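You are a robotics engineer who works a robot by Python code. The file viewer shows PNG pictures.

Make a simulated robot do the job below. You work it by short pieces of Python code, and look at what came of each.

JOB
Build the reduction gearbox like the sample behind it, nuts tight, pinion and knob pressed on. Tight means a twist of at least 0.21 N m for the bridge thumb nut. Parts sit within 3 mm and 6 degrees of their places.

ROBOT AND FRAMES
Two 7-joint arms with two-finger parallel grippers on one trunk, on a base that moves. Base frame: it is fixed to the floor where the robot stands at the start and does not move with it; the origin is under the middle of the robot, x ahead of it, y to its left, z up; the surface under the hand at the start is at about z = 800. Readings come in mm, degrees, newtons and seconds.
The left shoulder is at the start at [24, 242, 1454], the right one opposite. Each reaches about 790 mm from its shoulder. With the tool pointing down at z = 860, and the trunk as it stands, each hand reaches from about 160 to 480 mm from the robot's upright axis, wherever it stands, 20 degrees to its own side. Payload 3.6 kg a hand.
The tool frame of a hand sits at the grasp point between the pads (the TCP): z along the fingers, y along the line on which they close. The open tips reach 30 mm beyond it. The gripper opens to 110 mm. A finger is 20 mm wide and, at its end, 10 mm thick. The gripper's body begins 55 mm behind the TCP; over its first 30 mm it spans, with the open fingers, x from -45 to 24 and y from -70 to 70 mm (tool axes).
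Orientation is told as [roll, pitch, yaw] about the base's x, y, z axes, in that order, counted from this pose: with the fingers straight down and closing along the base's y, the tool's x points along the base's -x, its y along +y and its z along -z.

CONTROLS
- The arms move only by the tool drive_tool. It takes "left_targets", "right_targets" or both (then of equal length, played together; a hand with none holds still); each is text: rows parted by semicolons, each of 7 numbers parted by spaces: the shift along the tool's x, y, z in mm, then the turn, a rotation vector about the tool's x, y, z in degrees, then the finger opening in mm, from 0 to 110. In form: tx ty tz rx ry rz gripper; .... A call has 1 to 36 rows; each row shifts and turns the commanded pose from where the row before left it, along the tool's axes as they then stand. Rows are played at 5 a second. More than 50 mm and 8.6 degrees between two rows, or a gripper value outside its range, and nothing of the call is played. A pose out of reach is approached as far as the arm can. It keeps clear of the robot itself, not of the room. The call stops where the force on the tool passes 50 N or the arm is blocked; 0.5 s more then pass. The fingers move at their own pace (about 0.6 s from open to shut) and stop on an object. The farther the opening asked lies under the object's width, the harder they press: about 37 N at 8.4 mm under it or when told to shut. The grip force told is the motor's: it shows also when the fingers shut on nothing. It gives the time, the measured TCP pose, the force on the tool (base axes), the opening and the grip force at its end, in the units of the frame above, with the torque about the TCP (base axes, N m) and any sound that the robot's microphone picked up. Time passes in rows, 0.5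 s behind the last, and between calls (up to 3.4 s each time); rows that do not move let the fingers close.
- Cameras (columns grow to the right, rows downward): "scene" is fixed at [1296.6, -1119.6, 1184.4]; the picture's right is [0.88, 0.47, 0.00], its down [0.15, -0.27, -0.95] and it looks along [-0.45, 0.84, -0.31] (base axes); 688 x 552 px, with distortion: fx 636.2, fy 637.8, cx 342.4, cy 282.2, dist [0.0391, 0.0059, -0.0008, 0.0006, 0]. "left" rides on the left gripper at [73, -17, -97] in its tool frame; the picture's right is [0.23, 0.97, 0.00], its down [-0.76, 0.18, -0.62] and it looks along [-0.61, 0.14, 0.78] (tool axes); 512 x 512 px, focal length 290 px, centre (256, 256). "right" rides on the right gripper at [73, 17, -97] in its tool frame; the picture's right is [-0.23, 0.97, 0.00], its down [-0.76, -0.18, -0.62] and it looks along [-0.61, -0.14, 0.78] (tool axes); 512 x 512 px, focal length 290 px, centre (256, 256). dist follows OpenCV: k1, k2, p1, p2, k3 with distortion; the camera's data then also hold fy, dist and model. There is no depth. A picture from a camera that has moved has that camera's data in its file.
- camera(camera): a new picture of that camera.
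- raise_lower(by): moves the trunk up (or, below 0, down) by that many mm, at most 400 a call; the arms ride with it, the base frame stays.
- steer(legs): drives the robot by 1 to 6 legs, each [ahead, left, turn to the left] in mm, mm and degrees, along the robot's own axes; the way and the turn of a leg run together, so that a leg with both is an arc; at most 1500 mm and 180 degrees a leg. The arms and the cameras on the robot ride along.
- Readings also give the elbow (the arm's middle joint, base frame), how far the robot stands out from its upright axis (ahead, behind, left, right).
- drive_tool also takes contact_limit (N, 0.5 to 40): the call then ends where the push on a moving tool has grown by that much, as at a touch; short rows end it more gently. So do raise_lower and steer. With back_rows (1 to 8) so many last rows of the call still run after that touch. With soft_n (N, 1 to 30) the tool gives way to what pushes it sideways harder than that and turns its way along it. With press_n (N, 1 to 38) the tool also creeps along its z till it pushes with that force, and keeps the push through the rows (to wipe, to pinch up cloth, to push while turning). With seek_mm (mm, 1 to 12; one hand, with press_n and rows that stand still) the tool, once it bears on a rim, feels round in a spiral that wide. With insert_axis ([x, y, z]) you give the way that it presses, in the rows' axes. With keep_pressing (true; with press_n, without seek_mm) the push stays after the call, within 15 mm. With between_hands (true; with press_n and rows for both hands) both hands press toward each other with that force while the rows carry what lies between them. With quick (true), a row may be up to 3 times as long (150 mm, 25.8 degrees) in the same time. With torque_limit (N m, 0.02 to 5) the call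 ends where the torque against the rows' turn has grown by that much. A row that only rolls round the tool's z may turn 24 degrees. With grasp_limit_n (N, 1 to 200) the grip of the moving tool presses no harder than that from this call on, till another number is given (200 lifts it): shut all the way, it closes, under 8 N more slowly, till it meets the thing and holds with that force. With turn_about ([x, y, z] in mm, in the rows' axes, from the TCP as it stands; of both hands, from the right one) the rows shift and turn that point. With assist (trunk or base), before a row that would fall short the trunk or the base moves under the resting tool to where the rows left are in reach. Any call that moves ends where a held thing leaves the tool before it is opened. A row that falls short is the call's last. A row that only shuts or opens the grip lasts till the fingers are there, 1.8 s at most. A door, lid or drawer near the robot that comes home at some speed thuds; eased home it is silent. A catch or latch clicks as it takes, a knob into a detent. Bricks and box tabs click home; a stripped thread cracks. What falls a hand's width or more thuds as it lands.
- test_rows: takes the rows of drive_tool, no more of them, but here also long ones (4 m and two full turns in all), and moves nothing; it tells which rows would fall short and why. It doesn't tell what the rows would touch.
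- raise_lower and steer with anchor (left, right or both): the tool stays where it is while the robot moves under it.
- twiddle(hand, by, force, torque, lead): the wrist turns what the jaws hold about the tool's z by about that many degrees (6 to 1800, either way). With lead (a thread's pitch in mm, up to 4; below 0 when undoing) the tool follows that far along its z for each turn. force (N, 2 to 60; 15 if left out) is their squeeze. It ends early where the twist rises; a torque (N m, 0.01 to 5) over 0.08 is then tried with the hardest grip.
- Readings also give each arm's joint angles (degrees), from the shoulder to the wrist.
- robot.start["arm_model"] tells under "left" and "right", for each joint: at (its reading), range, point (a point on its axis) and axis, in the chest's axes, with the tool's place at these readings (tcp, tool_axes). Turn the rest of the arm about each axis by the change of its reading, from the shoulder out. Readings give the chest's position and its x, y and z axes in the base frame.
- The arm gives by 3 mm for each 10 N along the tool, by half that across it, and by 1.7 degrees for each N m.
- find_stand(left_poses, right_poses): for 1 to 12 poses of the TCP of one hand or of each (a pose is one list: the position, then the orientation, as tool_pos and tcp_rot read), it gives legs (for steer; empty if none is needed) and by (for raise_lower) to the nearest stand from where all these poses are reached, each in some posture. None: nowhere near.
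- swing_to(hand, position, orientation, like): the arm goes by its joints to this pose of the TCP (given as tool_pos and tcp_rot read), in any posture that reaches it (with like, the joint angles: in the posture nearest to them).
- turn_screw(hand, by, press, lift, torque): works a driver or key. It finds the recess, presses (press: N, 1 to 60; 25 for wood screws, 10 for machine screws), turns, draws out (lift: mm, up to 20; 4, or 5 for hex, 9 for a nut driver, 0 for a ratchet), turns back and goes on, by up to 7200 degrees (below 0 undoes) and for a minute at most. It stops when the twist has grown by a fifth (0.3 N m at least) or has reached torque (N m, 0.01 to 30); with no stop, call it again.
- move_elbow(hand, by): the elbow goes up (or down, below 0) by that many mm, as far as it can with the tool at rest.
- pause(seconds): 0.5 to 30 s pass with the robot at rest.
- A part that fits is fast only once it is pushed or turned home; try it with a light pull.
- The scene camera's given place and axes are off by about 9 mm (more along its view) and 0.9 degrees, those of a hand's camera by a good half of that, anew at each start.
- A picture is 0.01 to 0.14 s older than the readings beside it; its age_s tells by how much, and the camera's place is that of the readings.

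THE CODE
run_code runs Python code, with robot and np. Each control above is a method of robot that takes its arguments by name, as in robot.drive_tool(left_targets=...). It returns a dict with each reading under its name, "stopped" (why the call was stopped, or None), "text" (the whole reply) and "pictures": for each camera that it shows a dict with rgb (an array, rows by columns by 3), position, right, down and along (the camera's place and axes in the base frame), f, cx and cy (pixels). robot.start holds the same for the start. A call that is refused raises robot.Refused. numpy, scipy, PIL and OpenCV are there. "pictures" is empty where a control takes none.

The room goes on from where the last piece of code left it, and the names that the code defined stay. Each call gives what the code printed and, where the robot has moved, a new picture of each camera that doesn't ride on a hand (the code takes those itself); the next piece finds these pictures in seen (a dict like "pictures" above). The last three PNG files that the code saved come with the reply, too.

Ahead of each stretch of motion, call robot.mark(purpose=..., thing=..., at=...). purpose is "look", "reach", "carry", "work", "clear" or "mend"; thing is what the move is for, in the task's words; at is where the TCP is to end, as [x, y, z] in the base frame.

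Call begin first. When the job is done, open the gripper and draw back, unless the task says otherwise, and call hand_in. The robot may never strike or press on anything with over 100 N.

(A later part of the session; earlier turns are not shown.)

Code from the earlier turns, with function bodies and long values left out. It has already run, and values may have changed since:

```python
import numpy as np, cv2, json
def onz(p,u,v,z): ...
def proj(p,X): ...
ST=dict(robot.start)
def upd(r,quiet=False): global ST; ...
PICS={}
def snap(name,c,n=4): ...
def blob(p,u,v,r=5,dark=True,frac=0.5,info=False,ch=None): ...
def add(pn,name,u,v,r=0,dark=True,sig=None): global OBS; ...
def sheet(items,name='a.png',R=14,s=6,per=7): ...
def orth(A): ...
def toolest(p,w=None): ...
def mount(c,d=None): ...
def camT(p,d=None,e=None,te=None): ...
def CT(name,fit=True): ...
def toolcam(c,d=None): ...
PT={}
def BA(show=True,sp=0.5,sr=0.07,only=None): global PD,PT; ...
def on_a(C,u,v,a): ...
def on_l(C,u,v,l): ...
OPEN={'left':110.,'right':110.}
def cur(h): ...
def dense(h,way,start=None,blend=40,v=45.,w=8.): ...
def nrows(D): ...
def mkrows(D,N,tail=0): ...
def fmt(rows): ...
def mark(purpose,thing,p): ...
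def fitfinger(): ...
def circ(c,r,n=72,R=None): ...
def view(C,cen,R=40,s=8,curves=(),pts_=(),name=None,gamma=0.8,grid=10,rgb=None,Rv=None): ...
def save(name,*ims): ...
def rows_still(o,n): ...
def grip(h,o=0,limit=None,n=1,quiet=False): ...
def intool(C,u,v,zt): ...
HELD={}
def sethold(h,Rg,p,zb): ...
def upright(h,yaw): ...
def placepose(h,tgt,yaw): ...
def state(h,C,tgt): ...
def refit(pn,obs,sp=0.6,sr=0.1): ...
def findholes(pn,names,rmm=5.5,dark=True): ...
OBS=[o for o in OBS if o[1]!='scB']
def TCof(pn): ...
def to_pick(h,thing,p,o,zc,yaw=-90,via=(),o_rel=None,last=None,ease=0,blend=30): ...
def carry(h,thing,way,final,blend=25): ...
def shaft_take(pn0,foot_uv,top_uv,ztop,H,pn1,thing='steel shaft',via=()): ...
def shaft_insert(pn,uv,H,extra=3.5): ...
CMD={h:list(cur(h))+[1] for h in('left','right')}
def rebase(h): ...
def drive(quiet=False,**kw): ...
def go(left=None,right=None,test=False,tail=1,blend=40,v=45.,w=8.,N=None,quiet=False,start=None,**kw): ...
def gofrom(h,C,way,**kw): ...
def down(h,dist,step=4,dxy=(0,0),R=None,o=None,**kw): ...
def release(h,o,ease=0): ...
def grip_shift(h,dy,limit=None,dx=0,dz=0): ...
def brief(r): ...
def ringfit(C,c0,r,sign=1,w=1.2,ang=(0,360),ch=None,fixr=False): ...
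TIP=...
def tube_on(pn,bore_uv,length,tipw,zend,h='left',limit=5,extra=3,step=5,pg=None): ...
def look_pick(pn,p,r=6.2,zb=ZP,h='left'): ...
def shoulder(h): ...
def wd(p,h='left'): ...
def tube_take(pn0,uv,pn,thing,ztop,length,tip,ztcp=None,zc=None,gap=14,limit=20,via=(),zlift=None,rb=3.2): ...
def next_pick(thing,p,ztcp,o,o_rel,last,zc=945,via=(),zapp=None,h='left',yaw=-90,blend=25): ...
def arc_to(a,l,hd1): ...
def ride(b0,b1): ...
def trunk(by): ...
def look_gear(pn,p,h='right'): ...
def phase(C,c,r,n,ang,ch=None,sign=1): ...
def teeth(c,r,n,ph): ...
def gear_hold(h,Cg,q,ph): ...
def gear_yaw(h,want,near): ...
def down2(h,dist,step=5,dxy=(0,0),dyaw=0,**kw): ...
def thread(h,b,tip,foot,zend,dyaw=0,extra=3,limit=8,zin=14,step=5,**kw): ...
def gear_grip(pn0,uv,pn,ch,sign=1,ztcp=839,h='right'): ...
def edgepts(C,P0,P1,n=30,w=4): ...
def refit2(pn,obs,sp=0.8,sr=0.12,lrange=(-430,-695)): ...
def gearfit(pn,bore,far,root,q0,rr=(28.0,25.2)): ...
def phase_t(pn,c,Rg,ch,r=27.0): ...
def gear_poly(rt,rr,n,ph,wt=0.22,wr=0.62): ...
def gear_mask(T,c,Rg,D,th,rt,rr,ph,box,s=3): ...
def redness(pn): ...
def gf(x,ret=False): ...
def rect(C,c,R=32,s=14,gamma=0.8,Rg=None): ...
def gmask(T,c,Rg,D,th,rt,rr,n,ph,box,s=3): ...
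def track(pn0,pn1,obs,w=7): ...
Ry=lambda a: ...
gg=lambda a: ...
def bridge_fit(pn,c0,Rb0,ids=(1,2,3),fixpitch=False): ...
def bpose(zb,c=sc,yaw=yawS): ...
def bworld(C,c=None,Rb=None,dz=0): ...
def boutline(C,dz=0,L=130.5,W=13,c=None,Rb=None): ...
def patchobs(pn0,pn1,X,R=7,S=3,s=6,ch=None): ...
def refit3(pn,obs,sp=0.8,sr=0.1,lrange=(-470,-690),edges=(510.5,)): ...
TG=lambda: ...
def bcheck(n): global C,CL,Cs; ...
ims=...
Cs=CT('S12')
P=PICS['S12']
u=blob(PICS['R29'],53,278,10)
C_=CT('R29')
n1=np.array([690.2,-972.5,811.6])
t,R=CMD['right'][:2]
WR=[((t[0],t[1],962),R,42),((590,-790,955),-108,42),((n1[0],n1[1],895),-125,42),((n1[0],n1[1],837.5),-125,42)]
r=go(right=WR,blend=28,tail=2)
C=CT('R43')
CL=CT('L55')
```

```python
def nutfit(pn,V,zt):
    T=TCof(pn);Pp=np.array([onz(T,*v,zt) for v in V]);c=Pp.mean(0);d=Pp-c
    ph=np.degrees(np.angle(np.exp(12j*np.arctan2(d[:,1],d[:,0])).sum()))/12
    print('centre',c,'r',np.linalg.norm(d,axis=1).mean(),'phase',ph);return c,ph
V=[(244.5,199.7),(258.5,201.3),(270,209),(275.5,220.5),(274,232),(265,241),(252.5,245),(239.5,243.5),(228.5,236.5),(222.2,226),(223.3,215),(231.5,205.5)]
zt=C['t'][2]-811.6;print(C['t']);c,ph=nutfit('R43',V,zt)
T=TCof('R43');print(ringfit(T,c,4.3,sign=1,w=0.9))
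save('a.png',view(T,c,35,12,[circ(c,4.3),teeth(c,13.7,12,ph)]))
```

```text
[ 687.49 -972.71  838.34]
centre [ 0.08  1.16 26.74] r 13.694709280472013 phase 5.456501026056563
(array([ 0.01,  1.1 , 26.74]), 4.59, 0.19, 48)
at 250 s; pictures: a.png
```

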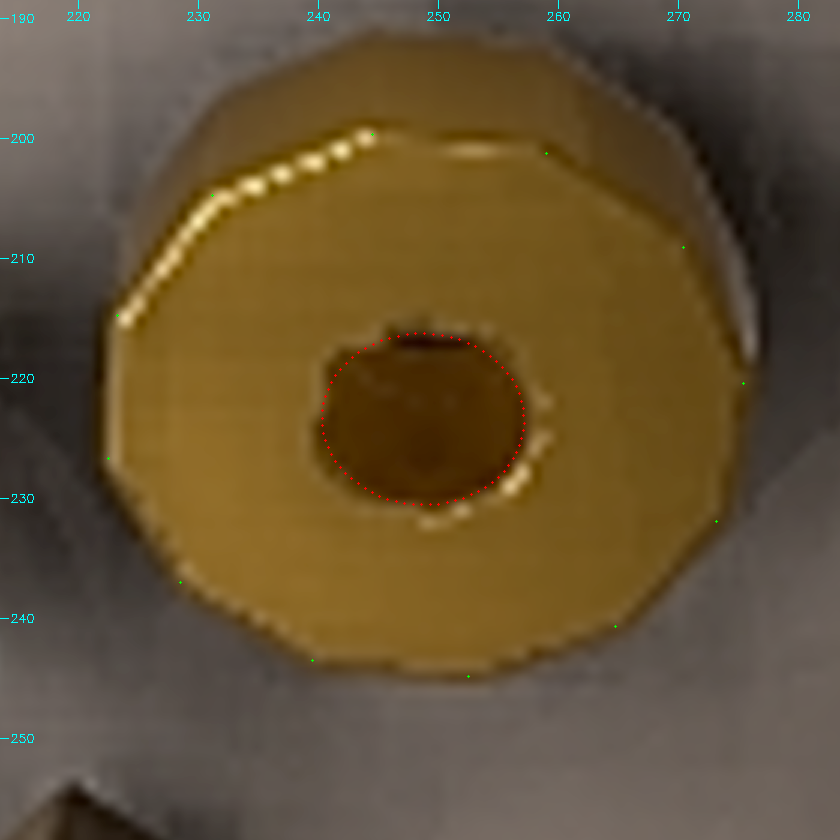

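```python
r=drive(right_targets=fmt([[0.05,0.6,2.2,0,0,-4.8,40],[0,0.5,2.1,0,0,-4.7,36],[0]*7,[0]*7]))
snap('R44g','right');Cg=CT('R44g');T=TCof('R44g');zt=Cg['t'][2]-811.6;print(Cg['t'],zt)
q=ringfit(T,(0,0,zt),4.5,sign=1,w=0.9);print(q)
save('a.png',view(T,q[0],40,11,[circ(q[0],4.5),teeth(q[0],13.7,12,15)]))
```

```text
t 251.6 stopped: 
  right T [ 690.13 -972.93  834.2 ] rot [   0.     0.2 -115.7] F [ 0.04  0.09 -0.3 ] M [0.0, -0.01, 0.01] open 25.1 g 36.7 q [50.8, 79.7, -96.8, 94.2, -118.0, 48.8, -21.2] elb [  560.96 -1113.81  1242.8 ]
[ 690.01 -973.55  834.34] 22.73997909929392
(array([ 0.46, -0.1 , 22.74]), 4.46, 0.15, 48)
at 252 s; pictures: scene, a.png
```

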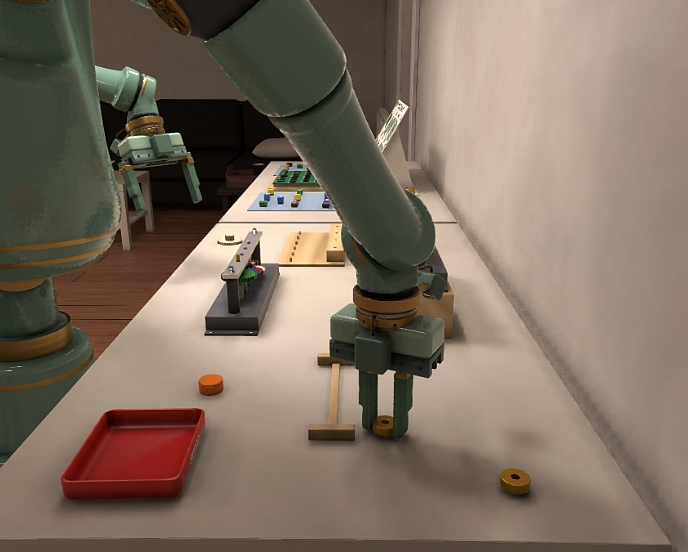

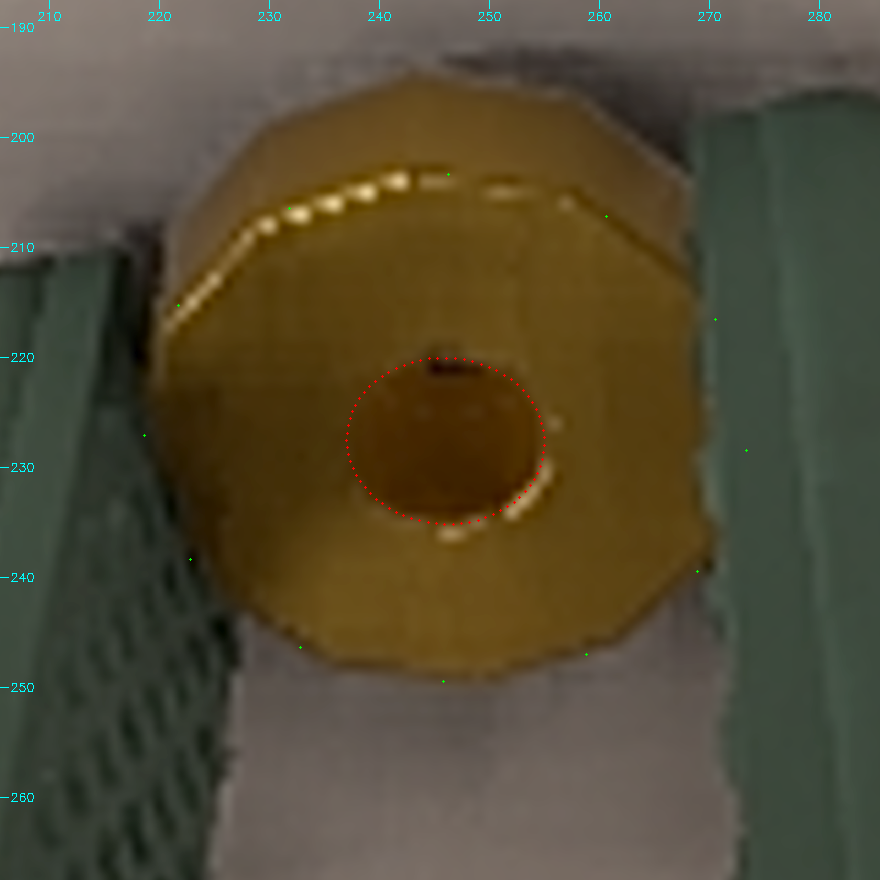

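```python
sethold('right',Cg['R'],q[0]-[0.1,0,0],Cg['t'][2]-800);print(HELD['right'])
pN,RN=placepose('right',PT['st1']+[0,0,6],-90);print(pN)
t,R=CMD['right'][:2]
WR=[((t[0],t[1],890),R,0),((585,-780,965),-103,0),((pN[0]+20,pN[1]-70,978),RN,0),((pN[0],pN[1],978),RN,0),(pN,RN,0)]
r=go(right=WR,test=True,blend=28);assert 'every row' in r['text']
mark('carry','bridge thumb nut',pN)
r=go(right=WR,blend=28,tail=2)
snap('R45','right');snap('L56','left');C=CT('R45');b=state('right',C,PT['st1'])
save('a.png',view(C,(250,180),165,3,[],[PT['bc1'],PT['bc2'],PT['st1'],TIP[1]]))
CL=CT('L56');save('b.png',view(CL,PT['st1'],30,14,[circ(b+[0,0,11.6],13.7),circ(b+[0,0,2.5],13.7)],[PT['st1']]))
```

```text
{'d': array([-0., -0.,  1.]), 'b': array([ 0.31, -0.1 , 34.34])}
[ 470.61 -444.9   938.55]
18 every row is in reach
rows 18 t 255.7 stopped: 
  right T [ 470.98 -446.09  937.8 ] rot [ -0.1   0.4 -89.9] F [-1.34 -0.44 -0.5 ] M [0.01, 0.02, 0.03] open 25.1 g 37.6 q [71.6, 0.8, -94.8, 79.2, -140.5, 97.0, -4.5] elb [ 567.89 -715.23 1181.3 ]
bottom [ 470.71 -445.57  903.48] err [0.2, -1.14] tilt [-0.1, 0.17]
at 256 s; pictures: scene, a.png, b.png
```

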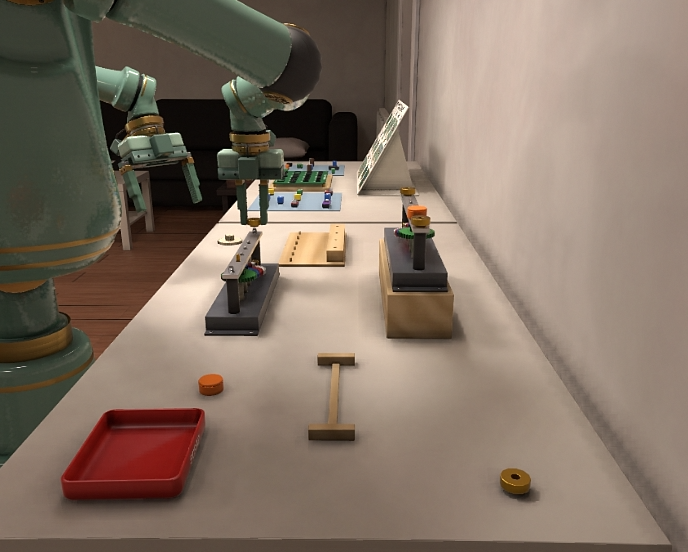

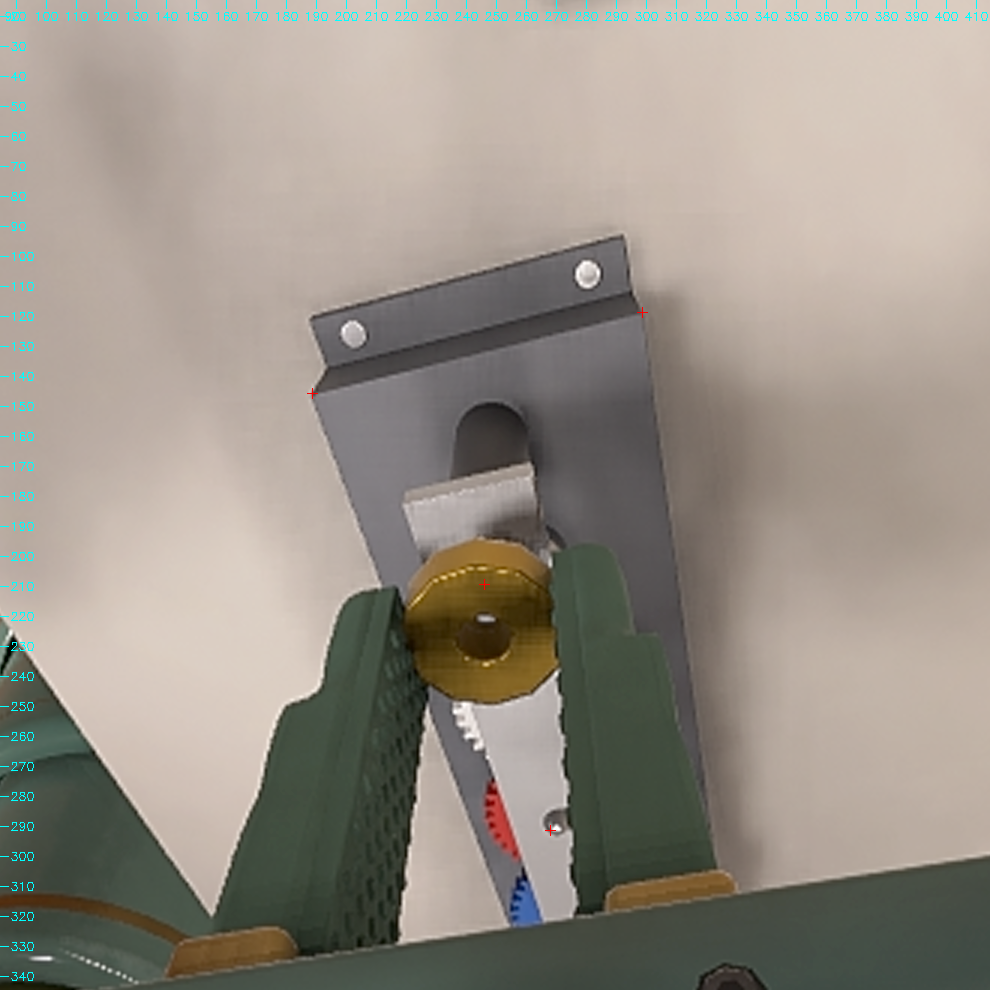

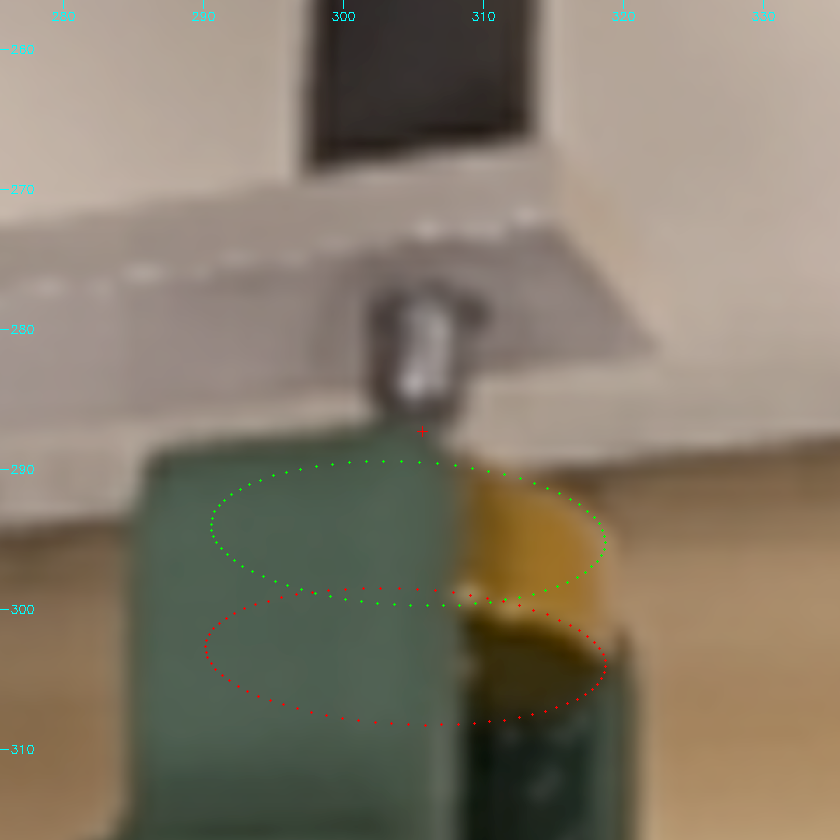

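```python
save('a.png',view(C,(189,146),10,20,[],[PT['bc1']]),view(C,(298,119),10,20,[],[PT['bc2']]),view(C,(246,226),14,14))
print([o for o in OBS if o[1] in('bc1','bc2','scA','scB','st1')])
out=[]
for k,p in PICS.items():
    if p['cam']=='scene': continue
    C_=CT(k);ok=True
    for X in(PT['st1'],PT['bc1'],PT['bc2']):
        d=(X-C_['position'])@C_['along'];uv=proj(C_,X)
        ok&=d>30 and 5<uv[0]<507 and 5<uv[1]<310
    if ok: out.append((k,round(float((PT['st1']-C_['position'])@C_['along']))))
print(out)
```

```text
[('S0', 'bc1', 236.5, 263, 0.6), ('S0', 'bc2', 278, 263, 0.6), ('S0', 'st1', 253.8, 228, 0.6), ('R0', 'bc1', 263, 263, 0.6), ('R0', 'bc2', 294, 292, 0.6), ('L1', 'st1', 220, 219.5, 0.6), ('L1', 'bc2', 255, 210, 0.6), ('L7', 'st1', 279.59425413056, 141.11355721566449, 0.3), ('L7', 'bc1', 211, 41.7, 0.6), ('L7', 'bc2', 349.5, 83.5, 0.6), ('L8', 'st1', 283.31904872494846, 196.4305482645638, 0.3), ('L9', 'st1', 291.5, 245, 0.8), ('R7', 'st1', 289.95457946317373, 186.20540560992416, 0.3), ('R7', 'bc2', 353.8, 136.3, 0.6), ('L10', 'bc1', 14.5, 213, 0.6), ('L10', 'bc2', 113.7, 231.5, 0.6), ('R7', 'scA', 256.71961830826456, 46.23309881934337, 0.3), ('L7', 'scA', 233.35162351484192, 32.11590715584968, 0.3), ('L1', 'scA', 238.21073241360602, 147.03636361509925, 0.3), ('R8', 'st1', 295.8, 224.3, 0.6), ('R8', 'bc2', 361.8, 157.7, 0.6), ('R8', 'scA', 258.51449694028474, 60.04180932179772, 0.3), ('L15', 'st1', 298.46516498153795, 26.93237734423534, 0.3), ('L16', 'st1', 306.5625100637985, 17.89023933714913, 0.3), ('L25', 'st1', 314.95286710656393, 16.311747551021927, 0.3)]
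[('L1', 272), ('L7', 114), ('L8', 76), ('L9', 59), ('L10', 202), ('R7', 110), ('L11', 201), ('R8', 98), ('R9', 86), ('R10', 86), ('L12', 201), ('L35', 188), ('L35i', 163), ('L35k', 162), ('L35m', 122), ('L35n', 113), ('L37', 208), ('L45', 290), ('L46', 290), ('L47', 290), ('L48', 290), ('L49', 289), ('L50', 289), ('L51', 289), ('L52', 289), ('L53', 289), ('L54', 289), ('L55', 289), ('R45', 158), ('L56', 289)]
at 256 s; pictures: a.png
```

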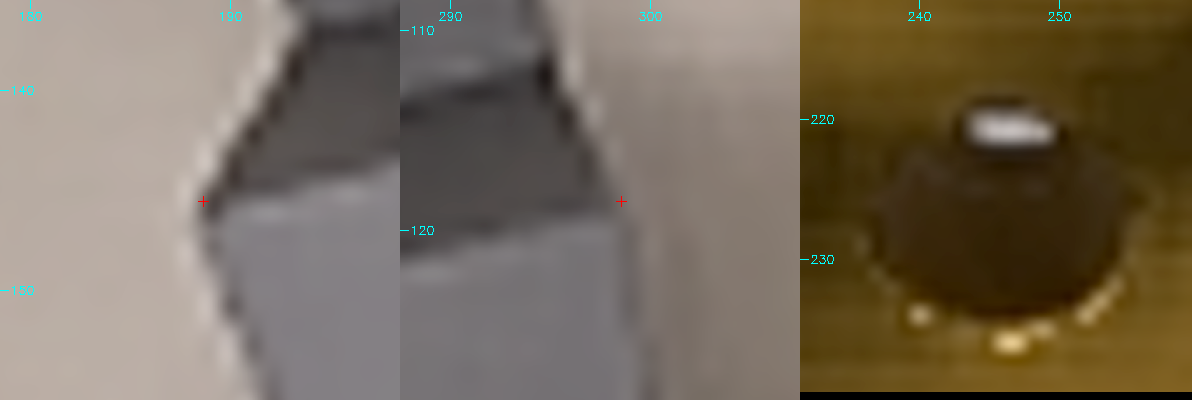

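```python
obsN=[('bc1',(188.3,145.9)),('bc2',(298.6,118.8))];C=refit3('R45',obsN,lrange=(-430,-560),edges=(430.7,510.5));b=state('right',C,PT['st1'])
mark('carry','bridge thumb nut',(470.6,-444.8,929))
r=down2('right',13,1.6,dxy=(-0.2,0.65),contact_limit=4)
snap('R46','right');snap('L57','left');C=refit3('R46',track('R45','R46',obsN,4),lrange=(-430,-560),edges=(430.7,510.5));b=state('right',C,PT['st1'])
T=TCof('R46')
save('a.png',view(T,q[0],40,10,[circ(q[0],4.5)]))
CL=CT('L57');save('b.png',view(CL,PT['st1'],30,14,[circ(b+[0,0,11.6],13.7),circ(b+[0,0,2.5],13.7)],[PT['st1']]))
```

```text
R45 pose corr [0.03, 0.15, -0.17, -0.03, 0.0, -0.08] res px [0.4, -0.0, -0.1, -0.1] edges [35]
bottom [ 470.74 -445.44  903.31] err [0.23, -1.01] tilt [-0.1, 0.14]
t 257.6 stopped: stopped in row 7 (right hand): the force on the tool changed by as much as was asked; the 
  right T [ 471.12 -445.15  932.8 ] rot [ -0.1   0.4 -89.9] F [ 0.09 -0.04  0.  ] M [0.0, 0.0, -0.01] open 25.1 g 37.1 q [71.2, 0.4, -95.0, 78.1, -140.5, 96.4, -4.7] elb [ 562.97 -713.65 1180.4 ]
R46 pose corr [0.17, 0.25, 0.16, -0.02, -0.01, -0.11] res px [0.3, -0.1, 0.1, -0.0] edges [32]
bottom [ 471.01 -444.02  898.32] err [0.5, 0.41] tilt [-0.13, 0.09]
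at 258 s; pictures: scene, a.png, b.png
```

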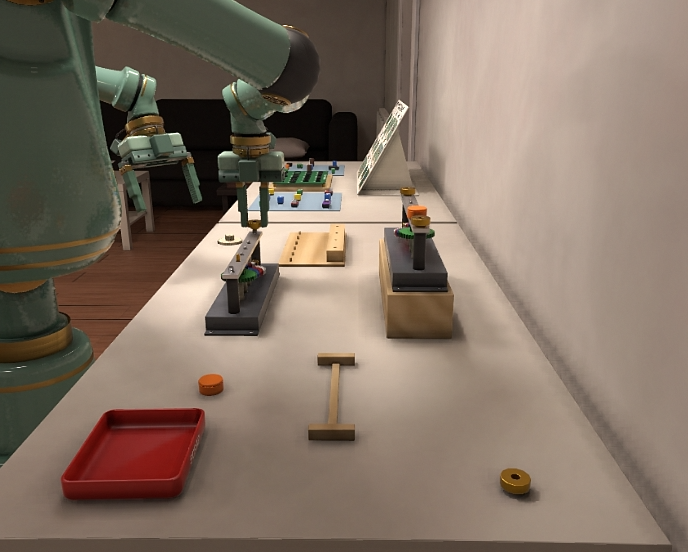

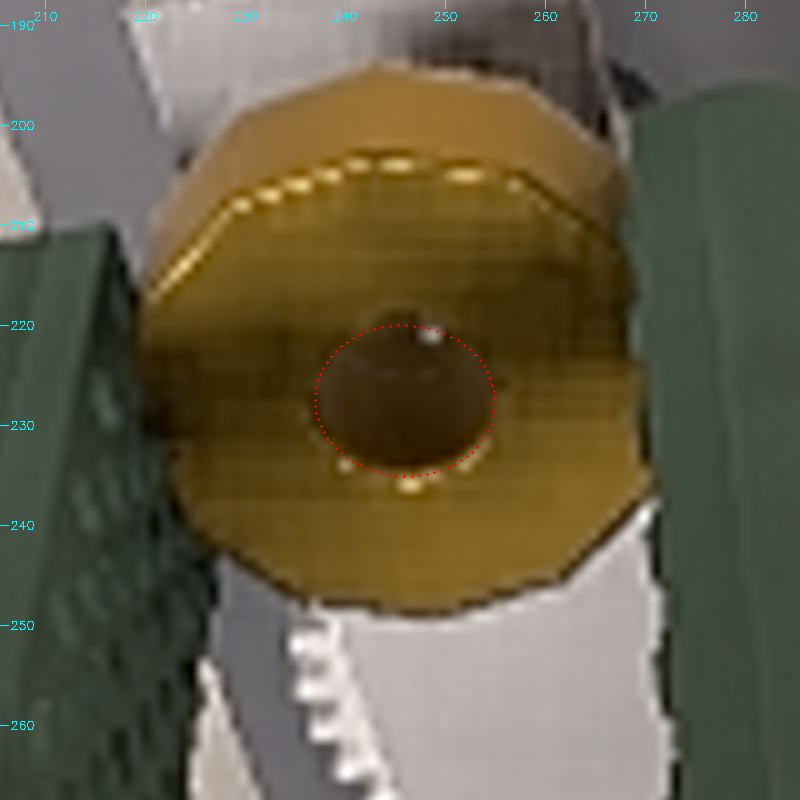

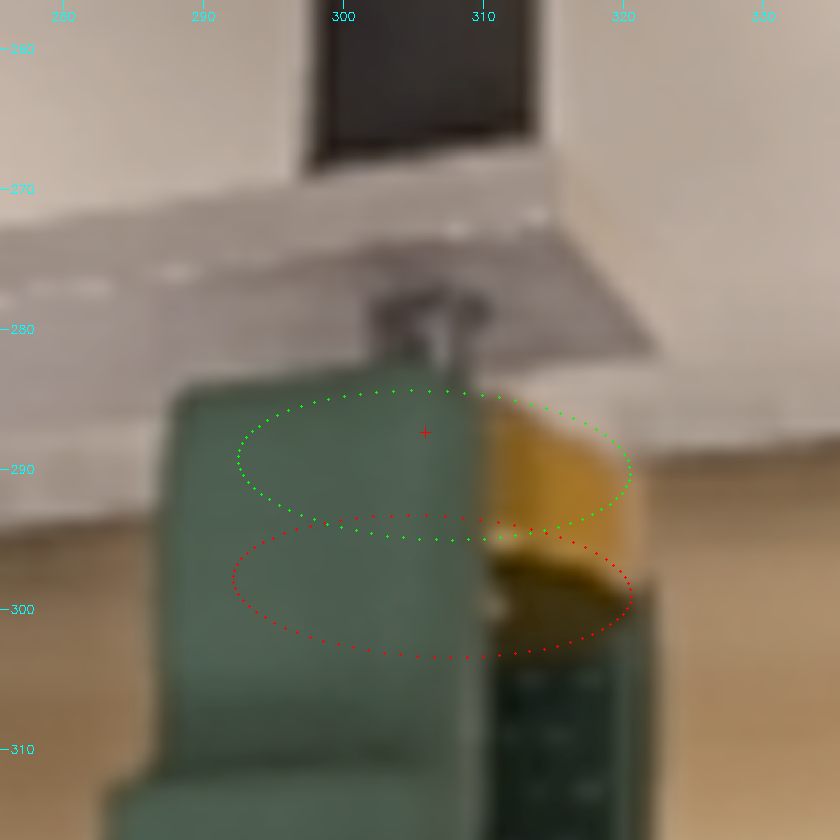

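```python
R=CMD['right'][1]
mark('work','bridge thumb nut',(470.6,-444.7,931))
rows=[list(R.T@np.array([-0.45,-0.45,0]))+[0,0,0,0],[0]*7]+[[0,0,0,0,0,21,0]]*8
r=drive(right_targets=fmt(rows),press_n=5,torque_limit=0.15)
print([l for l in r['text'].split('\n') if 'sound' in l or 'allow' in l or 'stop' in l or 'press' in l])
snap('R47','right');snap('L58','left');C=CT('R47');b=state('right',C,PT['st1'])
save('a.png',view(C,(250,190),130,4,[],[PT['bc1'],PT['bc2'],TIP[1]]))
CL=CT('L58');save('b.png',view(CL,PT['st1'],30,14,[circ(b+[0,0,11.6],13.7),circ(b+[0,0,2.5],13.7)],[PT['st1']]))
```

```text
t 260.1 stopped: 
  right T [ 470.54 -443.18  927.7 ] rot [ -0.2  -0.1 101.7] F [0.85 0.8  4.8 ] M [-0.09, 0.0, 0.06] open 25.1 g 36.7 q [57.8, -1.0, -77.9, 77.2, -165.0, 113.0, 148.7] elb [ 533.73 -728.61 1123.9 ]
["right joints allow a turn about the tool's z of: [20.0, -350.0]"]
bottom [ 470.93 -443.86  893.68] err [0.42, 0.57] tilt [0.13, 0.42]
at 260 s; pictures: scene, a.png, b.png
```

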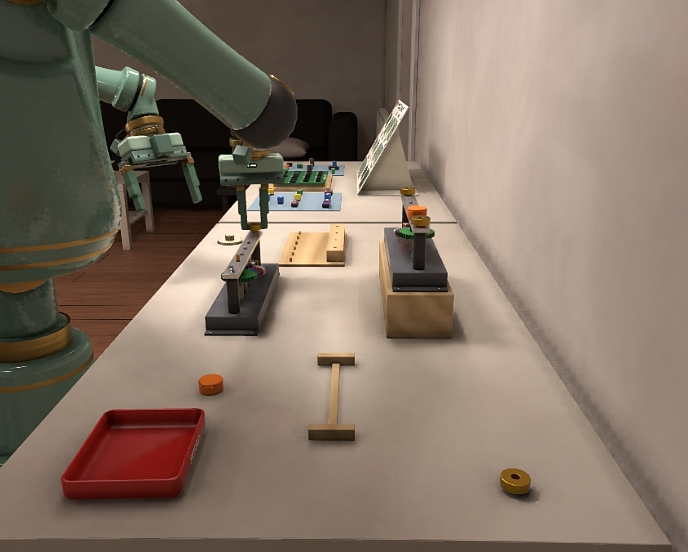

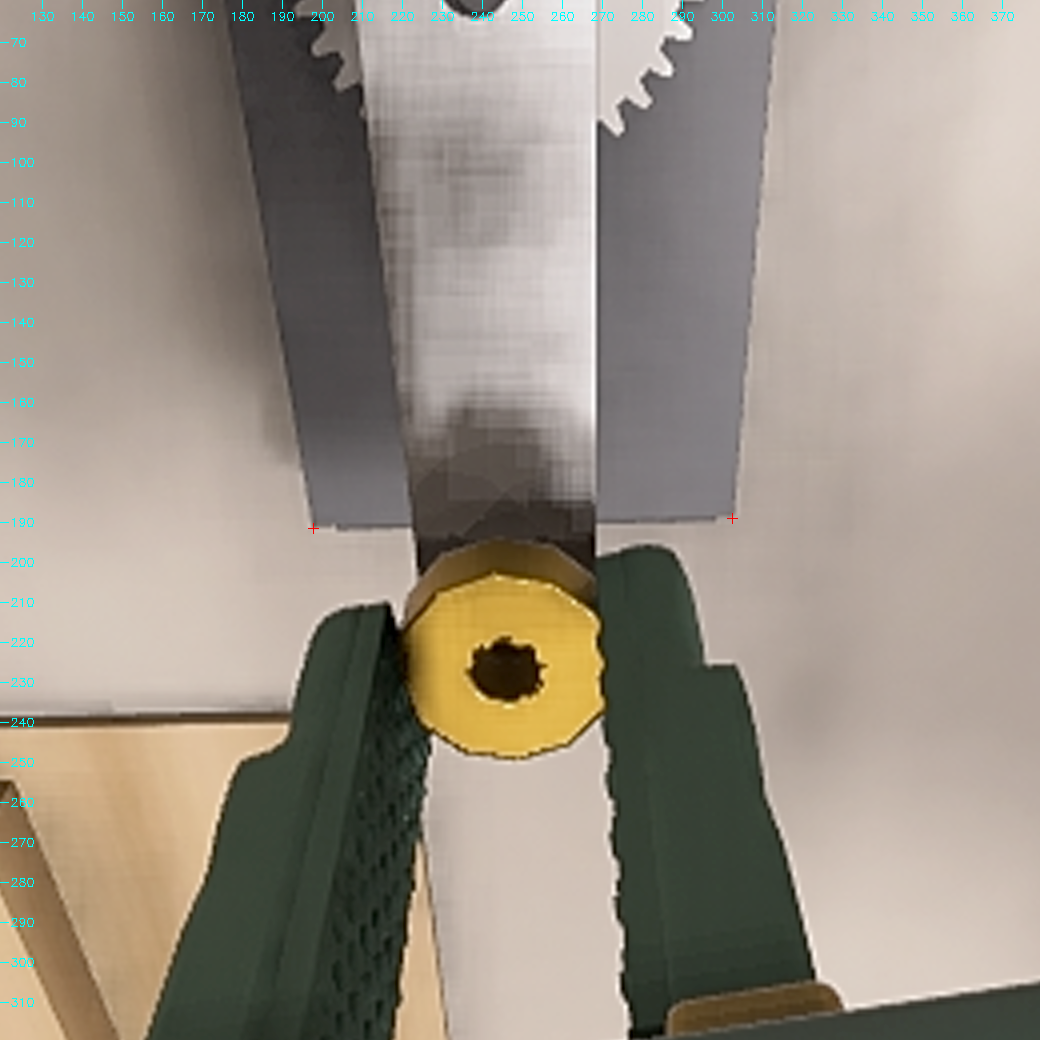

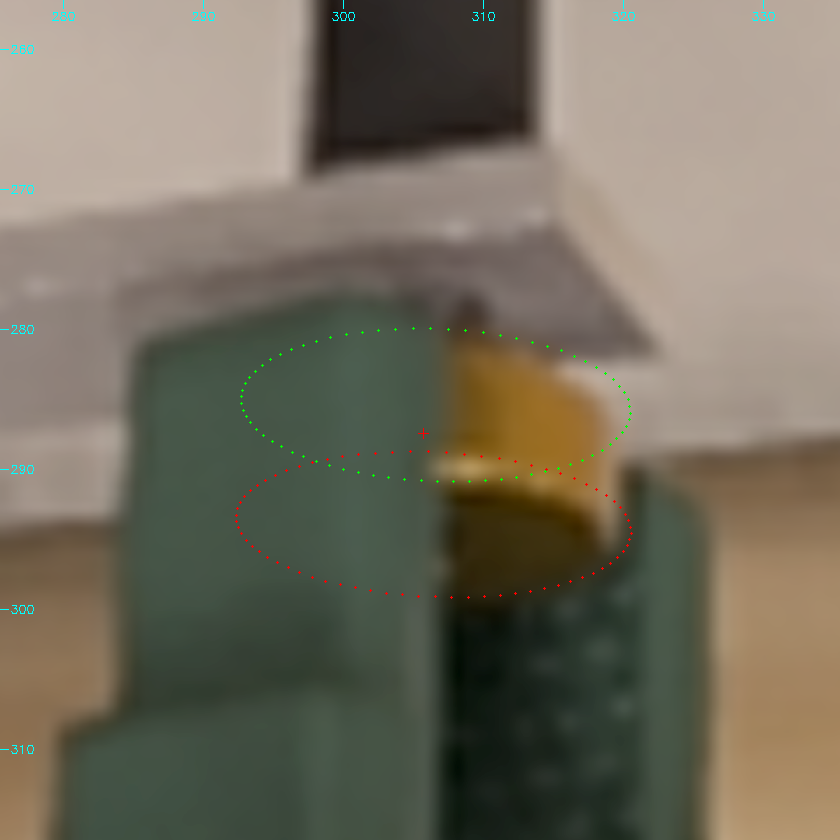

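```python
mark('work','bridge thumb nut',(470.6,-444.4,923.5))
r=robot.twiddle(hand='right',by=1500,force=15,torque=0.3,lead=1.25);upd(r)
print(r['text'])
rebase('right');OPEN['right']=ST['right_opening']
snap('R48','right');snap('L59','left');C=CT('R48');print(C['t'])
save('a.png',view(C,(250,190),130,4,[],[PT['bc1'],PT['bc2'],TIP[1]]))
b=np.array([470.5,-444.4,889.4])
CL=CT('L59');save('b.png',view(CL,PT['st1'],30,14,[circ(b+[0,0,11.6],13.7),circ(b+[0,0,2.5],13.7)],[PT['st1']]))
```

```text
t 325.9 stopped: 
  right T [ 471.03 -443.99  925.2 ] rot [ -0.1  -0.1 101.1] F [ 0.71 -1.25  0.2 ] M [0.02, 0.04, -0.03] open 39.4 g 0.0 q [69.1, 0.0, -93.6, 77.1, -143.3, 97.8, 162.9] elb [ 559.35 -714.63 1171.5 ]
  extra {'fingers rolled': 1080.0, 'strokes': 7}
t: 325.9
left_tool_pos: [445.8, -220.6, 957.8]
left_tcp_rot: [0.1, -23.8, -15.3]
left_wrist_force: [0.5, 0.5, 0.7]
left_mean force: [-0.12, -0.03, 0.11]
left_torque: [-0.01, 0.01, -0.01]
left_opening: 109.6
left_grasp_force: 0.1
left_joint angles: [40.8, 67.7, -71.7, 134.9, 77.6, -68.1, 7.7]
left_elbow: [89.4, -193.6, 1191.4]
right_tool_pos: [620.3, -185.0, 925.2]
right_tcp_rot: [-0.1, -0.1, 127.8]
right_wrist_force: [1.2, -0.8, 0.2]
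right_mean force: [-0.09, -0.42, -0.22]
right_torque: [0.0, 0.04, -0.03]
right_opening: 39.4
right_grasp_force: 0.0
right_joint angles: [69.1, 0.0, -93.6, 77.1, -143.3, 97.8, 162.9]
right_elbow: [820.8, -387.1, 1171.5]
trunk travel left (down, up): [-416.0, 348.0]
robot x, y, heading: [473.9, -570.3, 60.9]
stands out: [465.0, 293.0, 586.0, 295.0]
chest position: [487.4, -547.9, 1301.9]
chest axes: [[0.4861, 0.8715, -0.0644], [-0.8733, 0.4871, -0.0002], [0.0312, 0.0563, 0.9979]]
fingers rolled: 1080.0
strokes: 7
[ 470.74 -444.28  925.21]
at 326 s; pictures: scene, a.png, b.png
```

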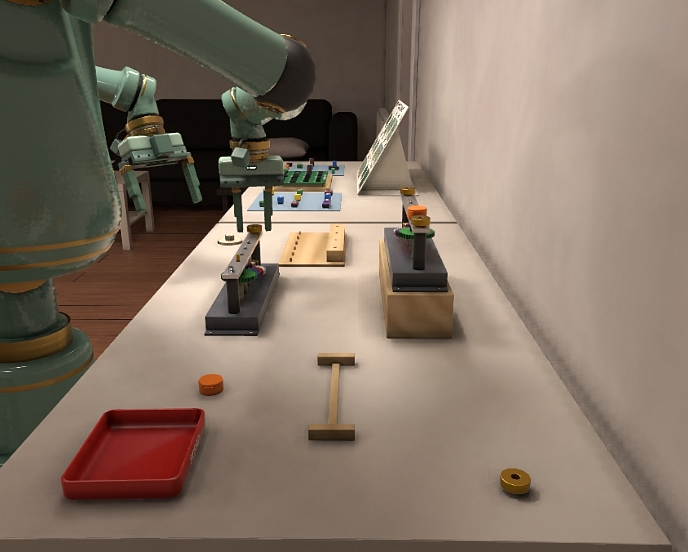

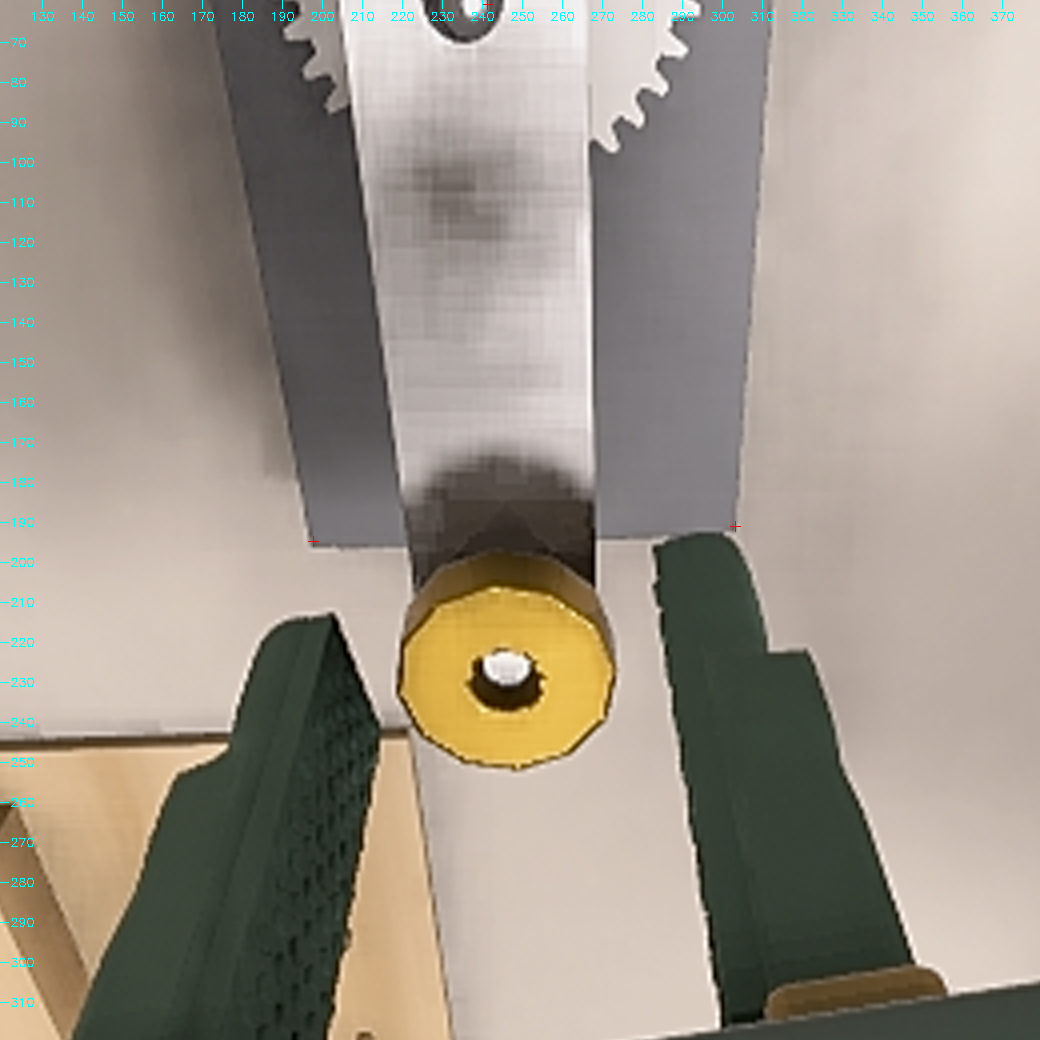

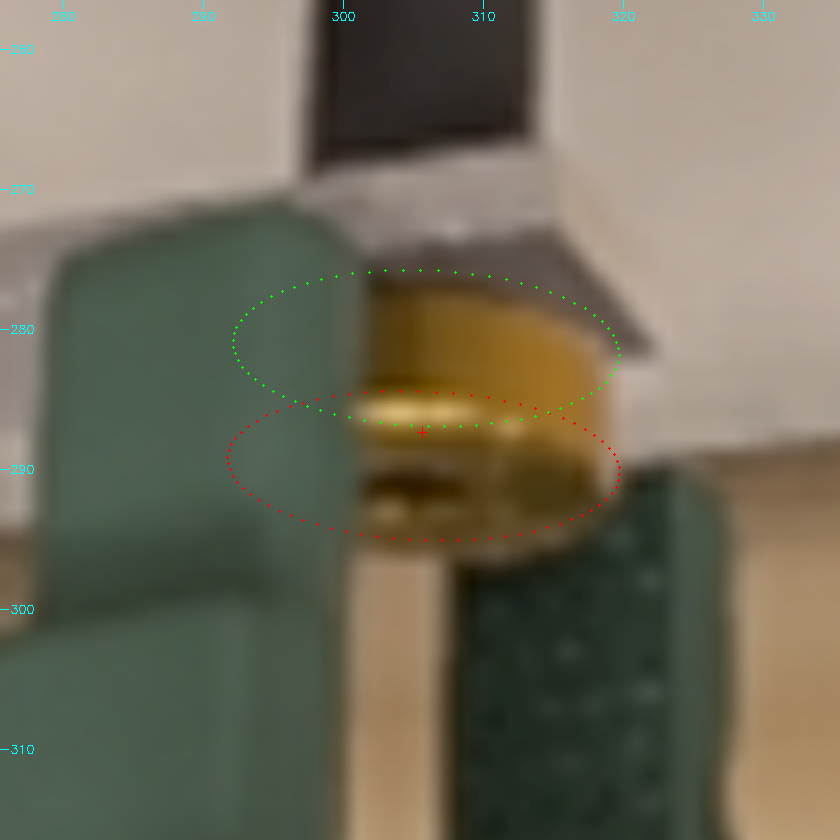

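```python
r=robot.twiddle(hand='right',by=900,force=15,torque=0.3,lead=1.25);upd(r)
print(r['text'].split('strokes')[-1],r['stopped'],{k:v for k,v in r.items() if not k.startswith(('left','right','chest','pictures','text'))})
rebase('right');OPEN['right']=ST['right_opening']
snap('R49','right');snap('L60','left');C=CT('R49');print(C['t'])
save('a.png',view(C,(250,190),130,4,[],[PT['bc1'],PT['bc2'],TIP[1]]))
CL=CT('L60');save('b.png',view(CL,PT['st1'],30,14,[circ(b+[0,0,11.6],13.7),circ(b+[0,0,2.5],13.7)],[PT['st1']]))
```

```text
t 367.8 stopped: the twist at the wrist rose to the torque asked for
  right T [ 470.68 -444.25  922.6 ] rot [   0.5   -0.2 -160. ] F [-0.14 -1.39 -0.6 ] M [0.0, 0.0, 0.0] open 39.3 g 0.1 q [80.3, -2.8, -109.2, 76.0, -122.5, 82.4, 73.1] elb [ 566.33 -693.85 1216.8 ]
  extra {'fingers rolled': 261.0, 'strokes': 5}
: 5
stopped: the twist at the wrist rose to the torque asked for the twist at the wrist rose to the torque asked for {'stopped': 'the twist at the wrist rose to the torque asked for', 't': 367.8, 'trunk travel left (down, up)': [-416.0, 348.0], 'robot x, y, heading': [473.9, -570.3, 60.9], 'stands out': [499.0, 293.0, 586.0, 299.0], 'fingers rolled': 261.0, 'strokes': 5}
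[ 470.62 -444.21  922.  ]
at 368 s; pictures: scene, a.png, b.png
```

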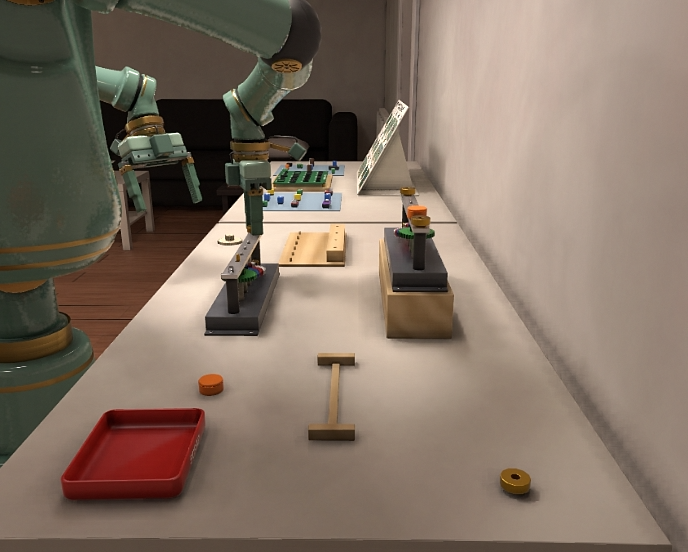

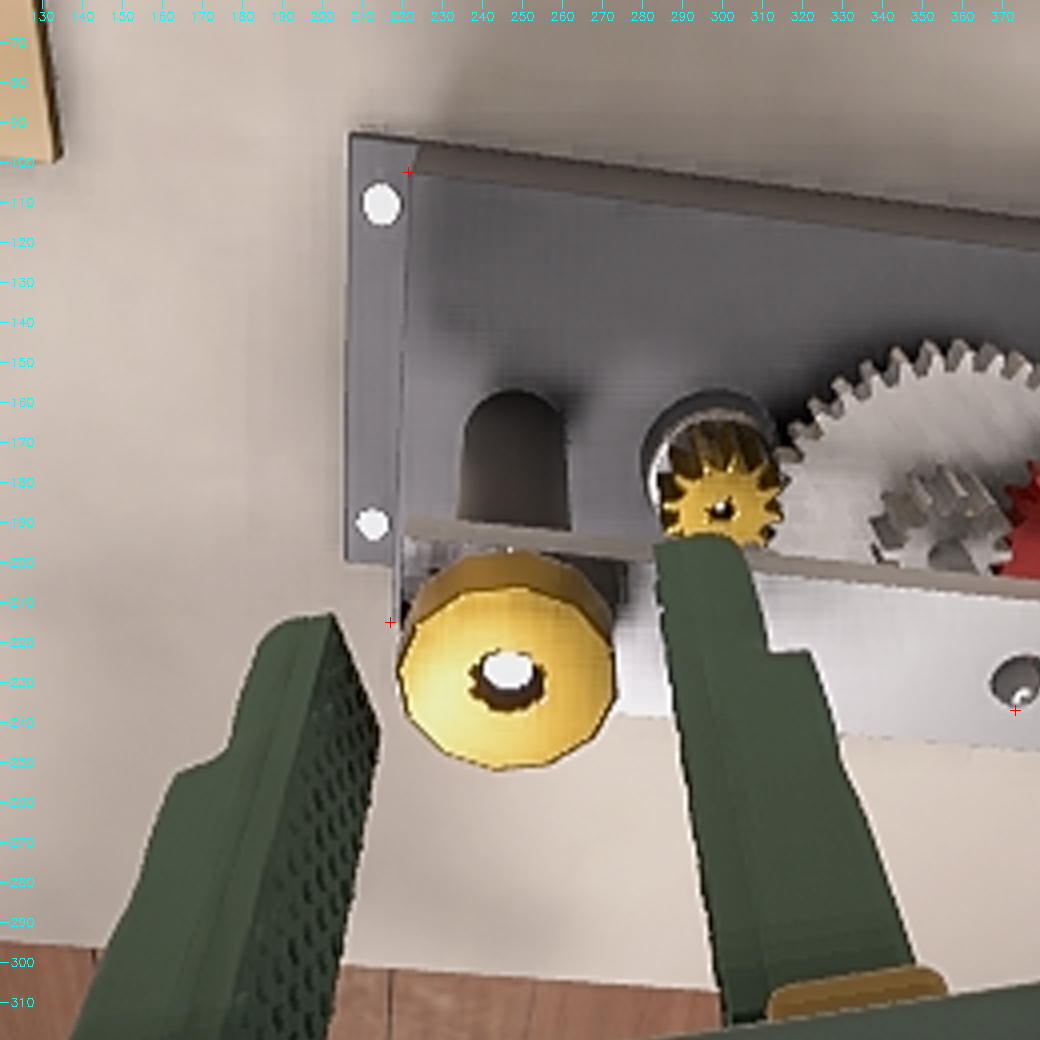

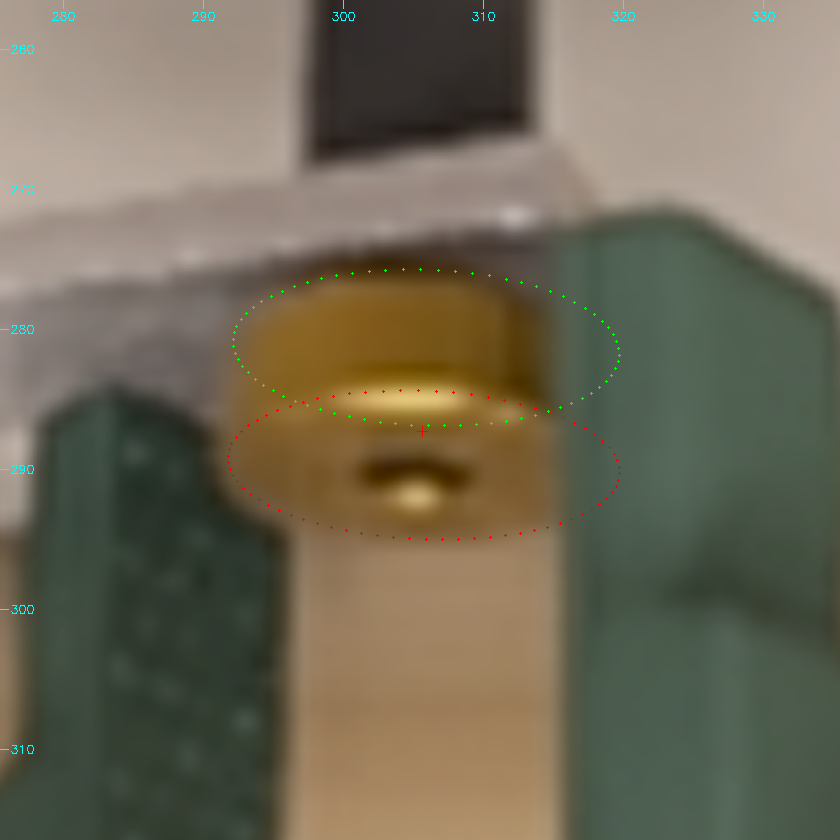

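```python
n2=np.array([808.5,-1067.0,811.6])
t,R=CMD['right'][:2];mark('clear','bridge thumb nut',(t[0],t[1],960))
WR=[((t[0],t[1],965),R,42),((610,-790,960),-135,42),((n2[0],n2[1],897),-110,42),((n2[0],n2[1],838),-110,42)]
r=go(right=WR,test=True,blend=28);assert 'every row' in r['text']
mark('reach','second bridge thumb nut',(n2[0],n2[1],834))
r=go(right=WR,blend=28,tail=2)
snap('R50','right');snap('L61','left');C=CT('R50');print(C['t'])
save('a.png',view(C,n2,45,10,[circ(n2,13.7),circ(n2,4.3)]))
CL=CT('L61');save('b.png',view(CL,np.array([470,-550,880.]),115,6,Rv=60))
```

```text
22 every row is in reach
rows 22 t 372.8 stopped: 
  right T [  809.05 -1065.2    837.9 ] rot [   0.2    0.4 -110.1] F [ 0.09 -0.72  0.2 ] M [0.0, 0.01, 0.02] open 41.7 g 0.0 q [67.2, 67.7, -119.7, 50.7, -69.6, 50.2, -78.0] elb [  597.3  -1063.59  1224.3 ]
[  809.13 -1066.19   837.71]
at 373 s; pictures: scene, a.png, b.png
```

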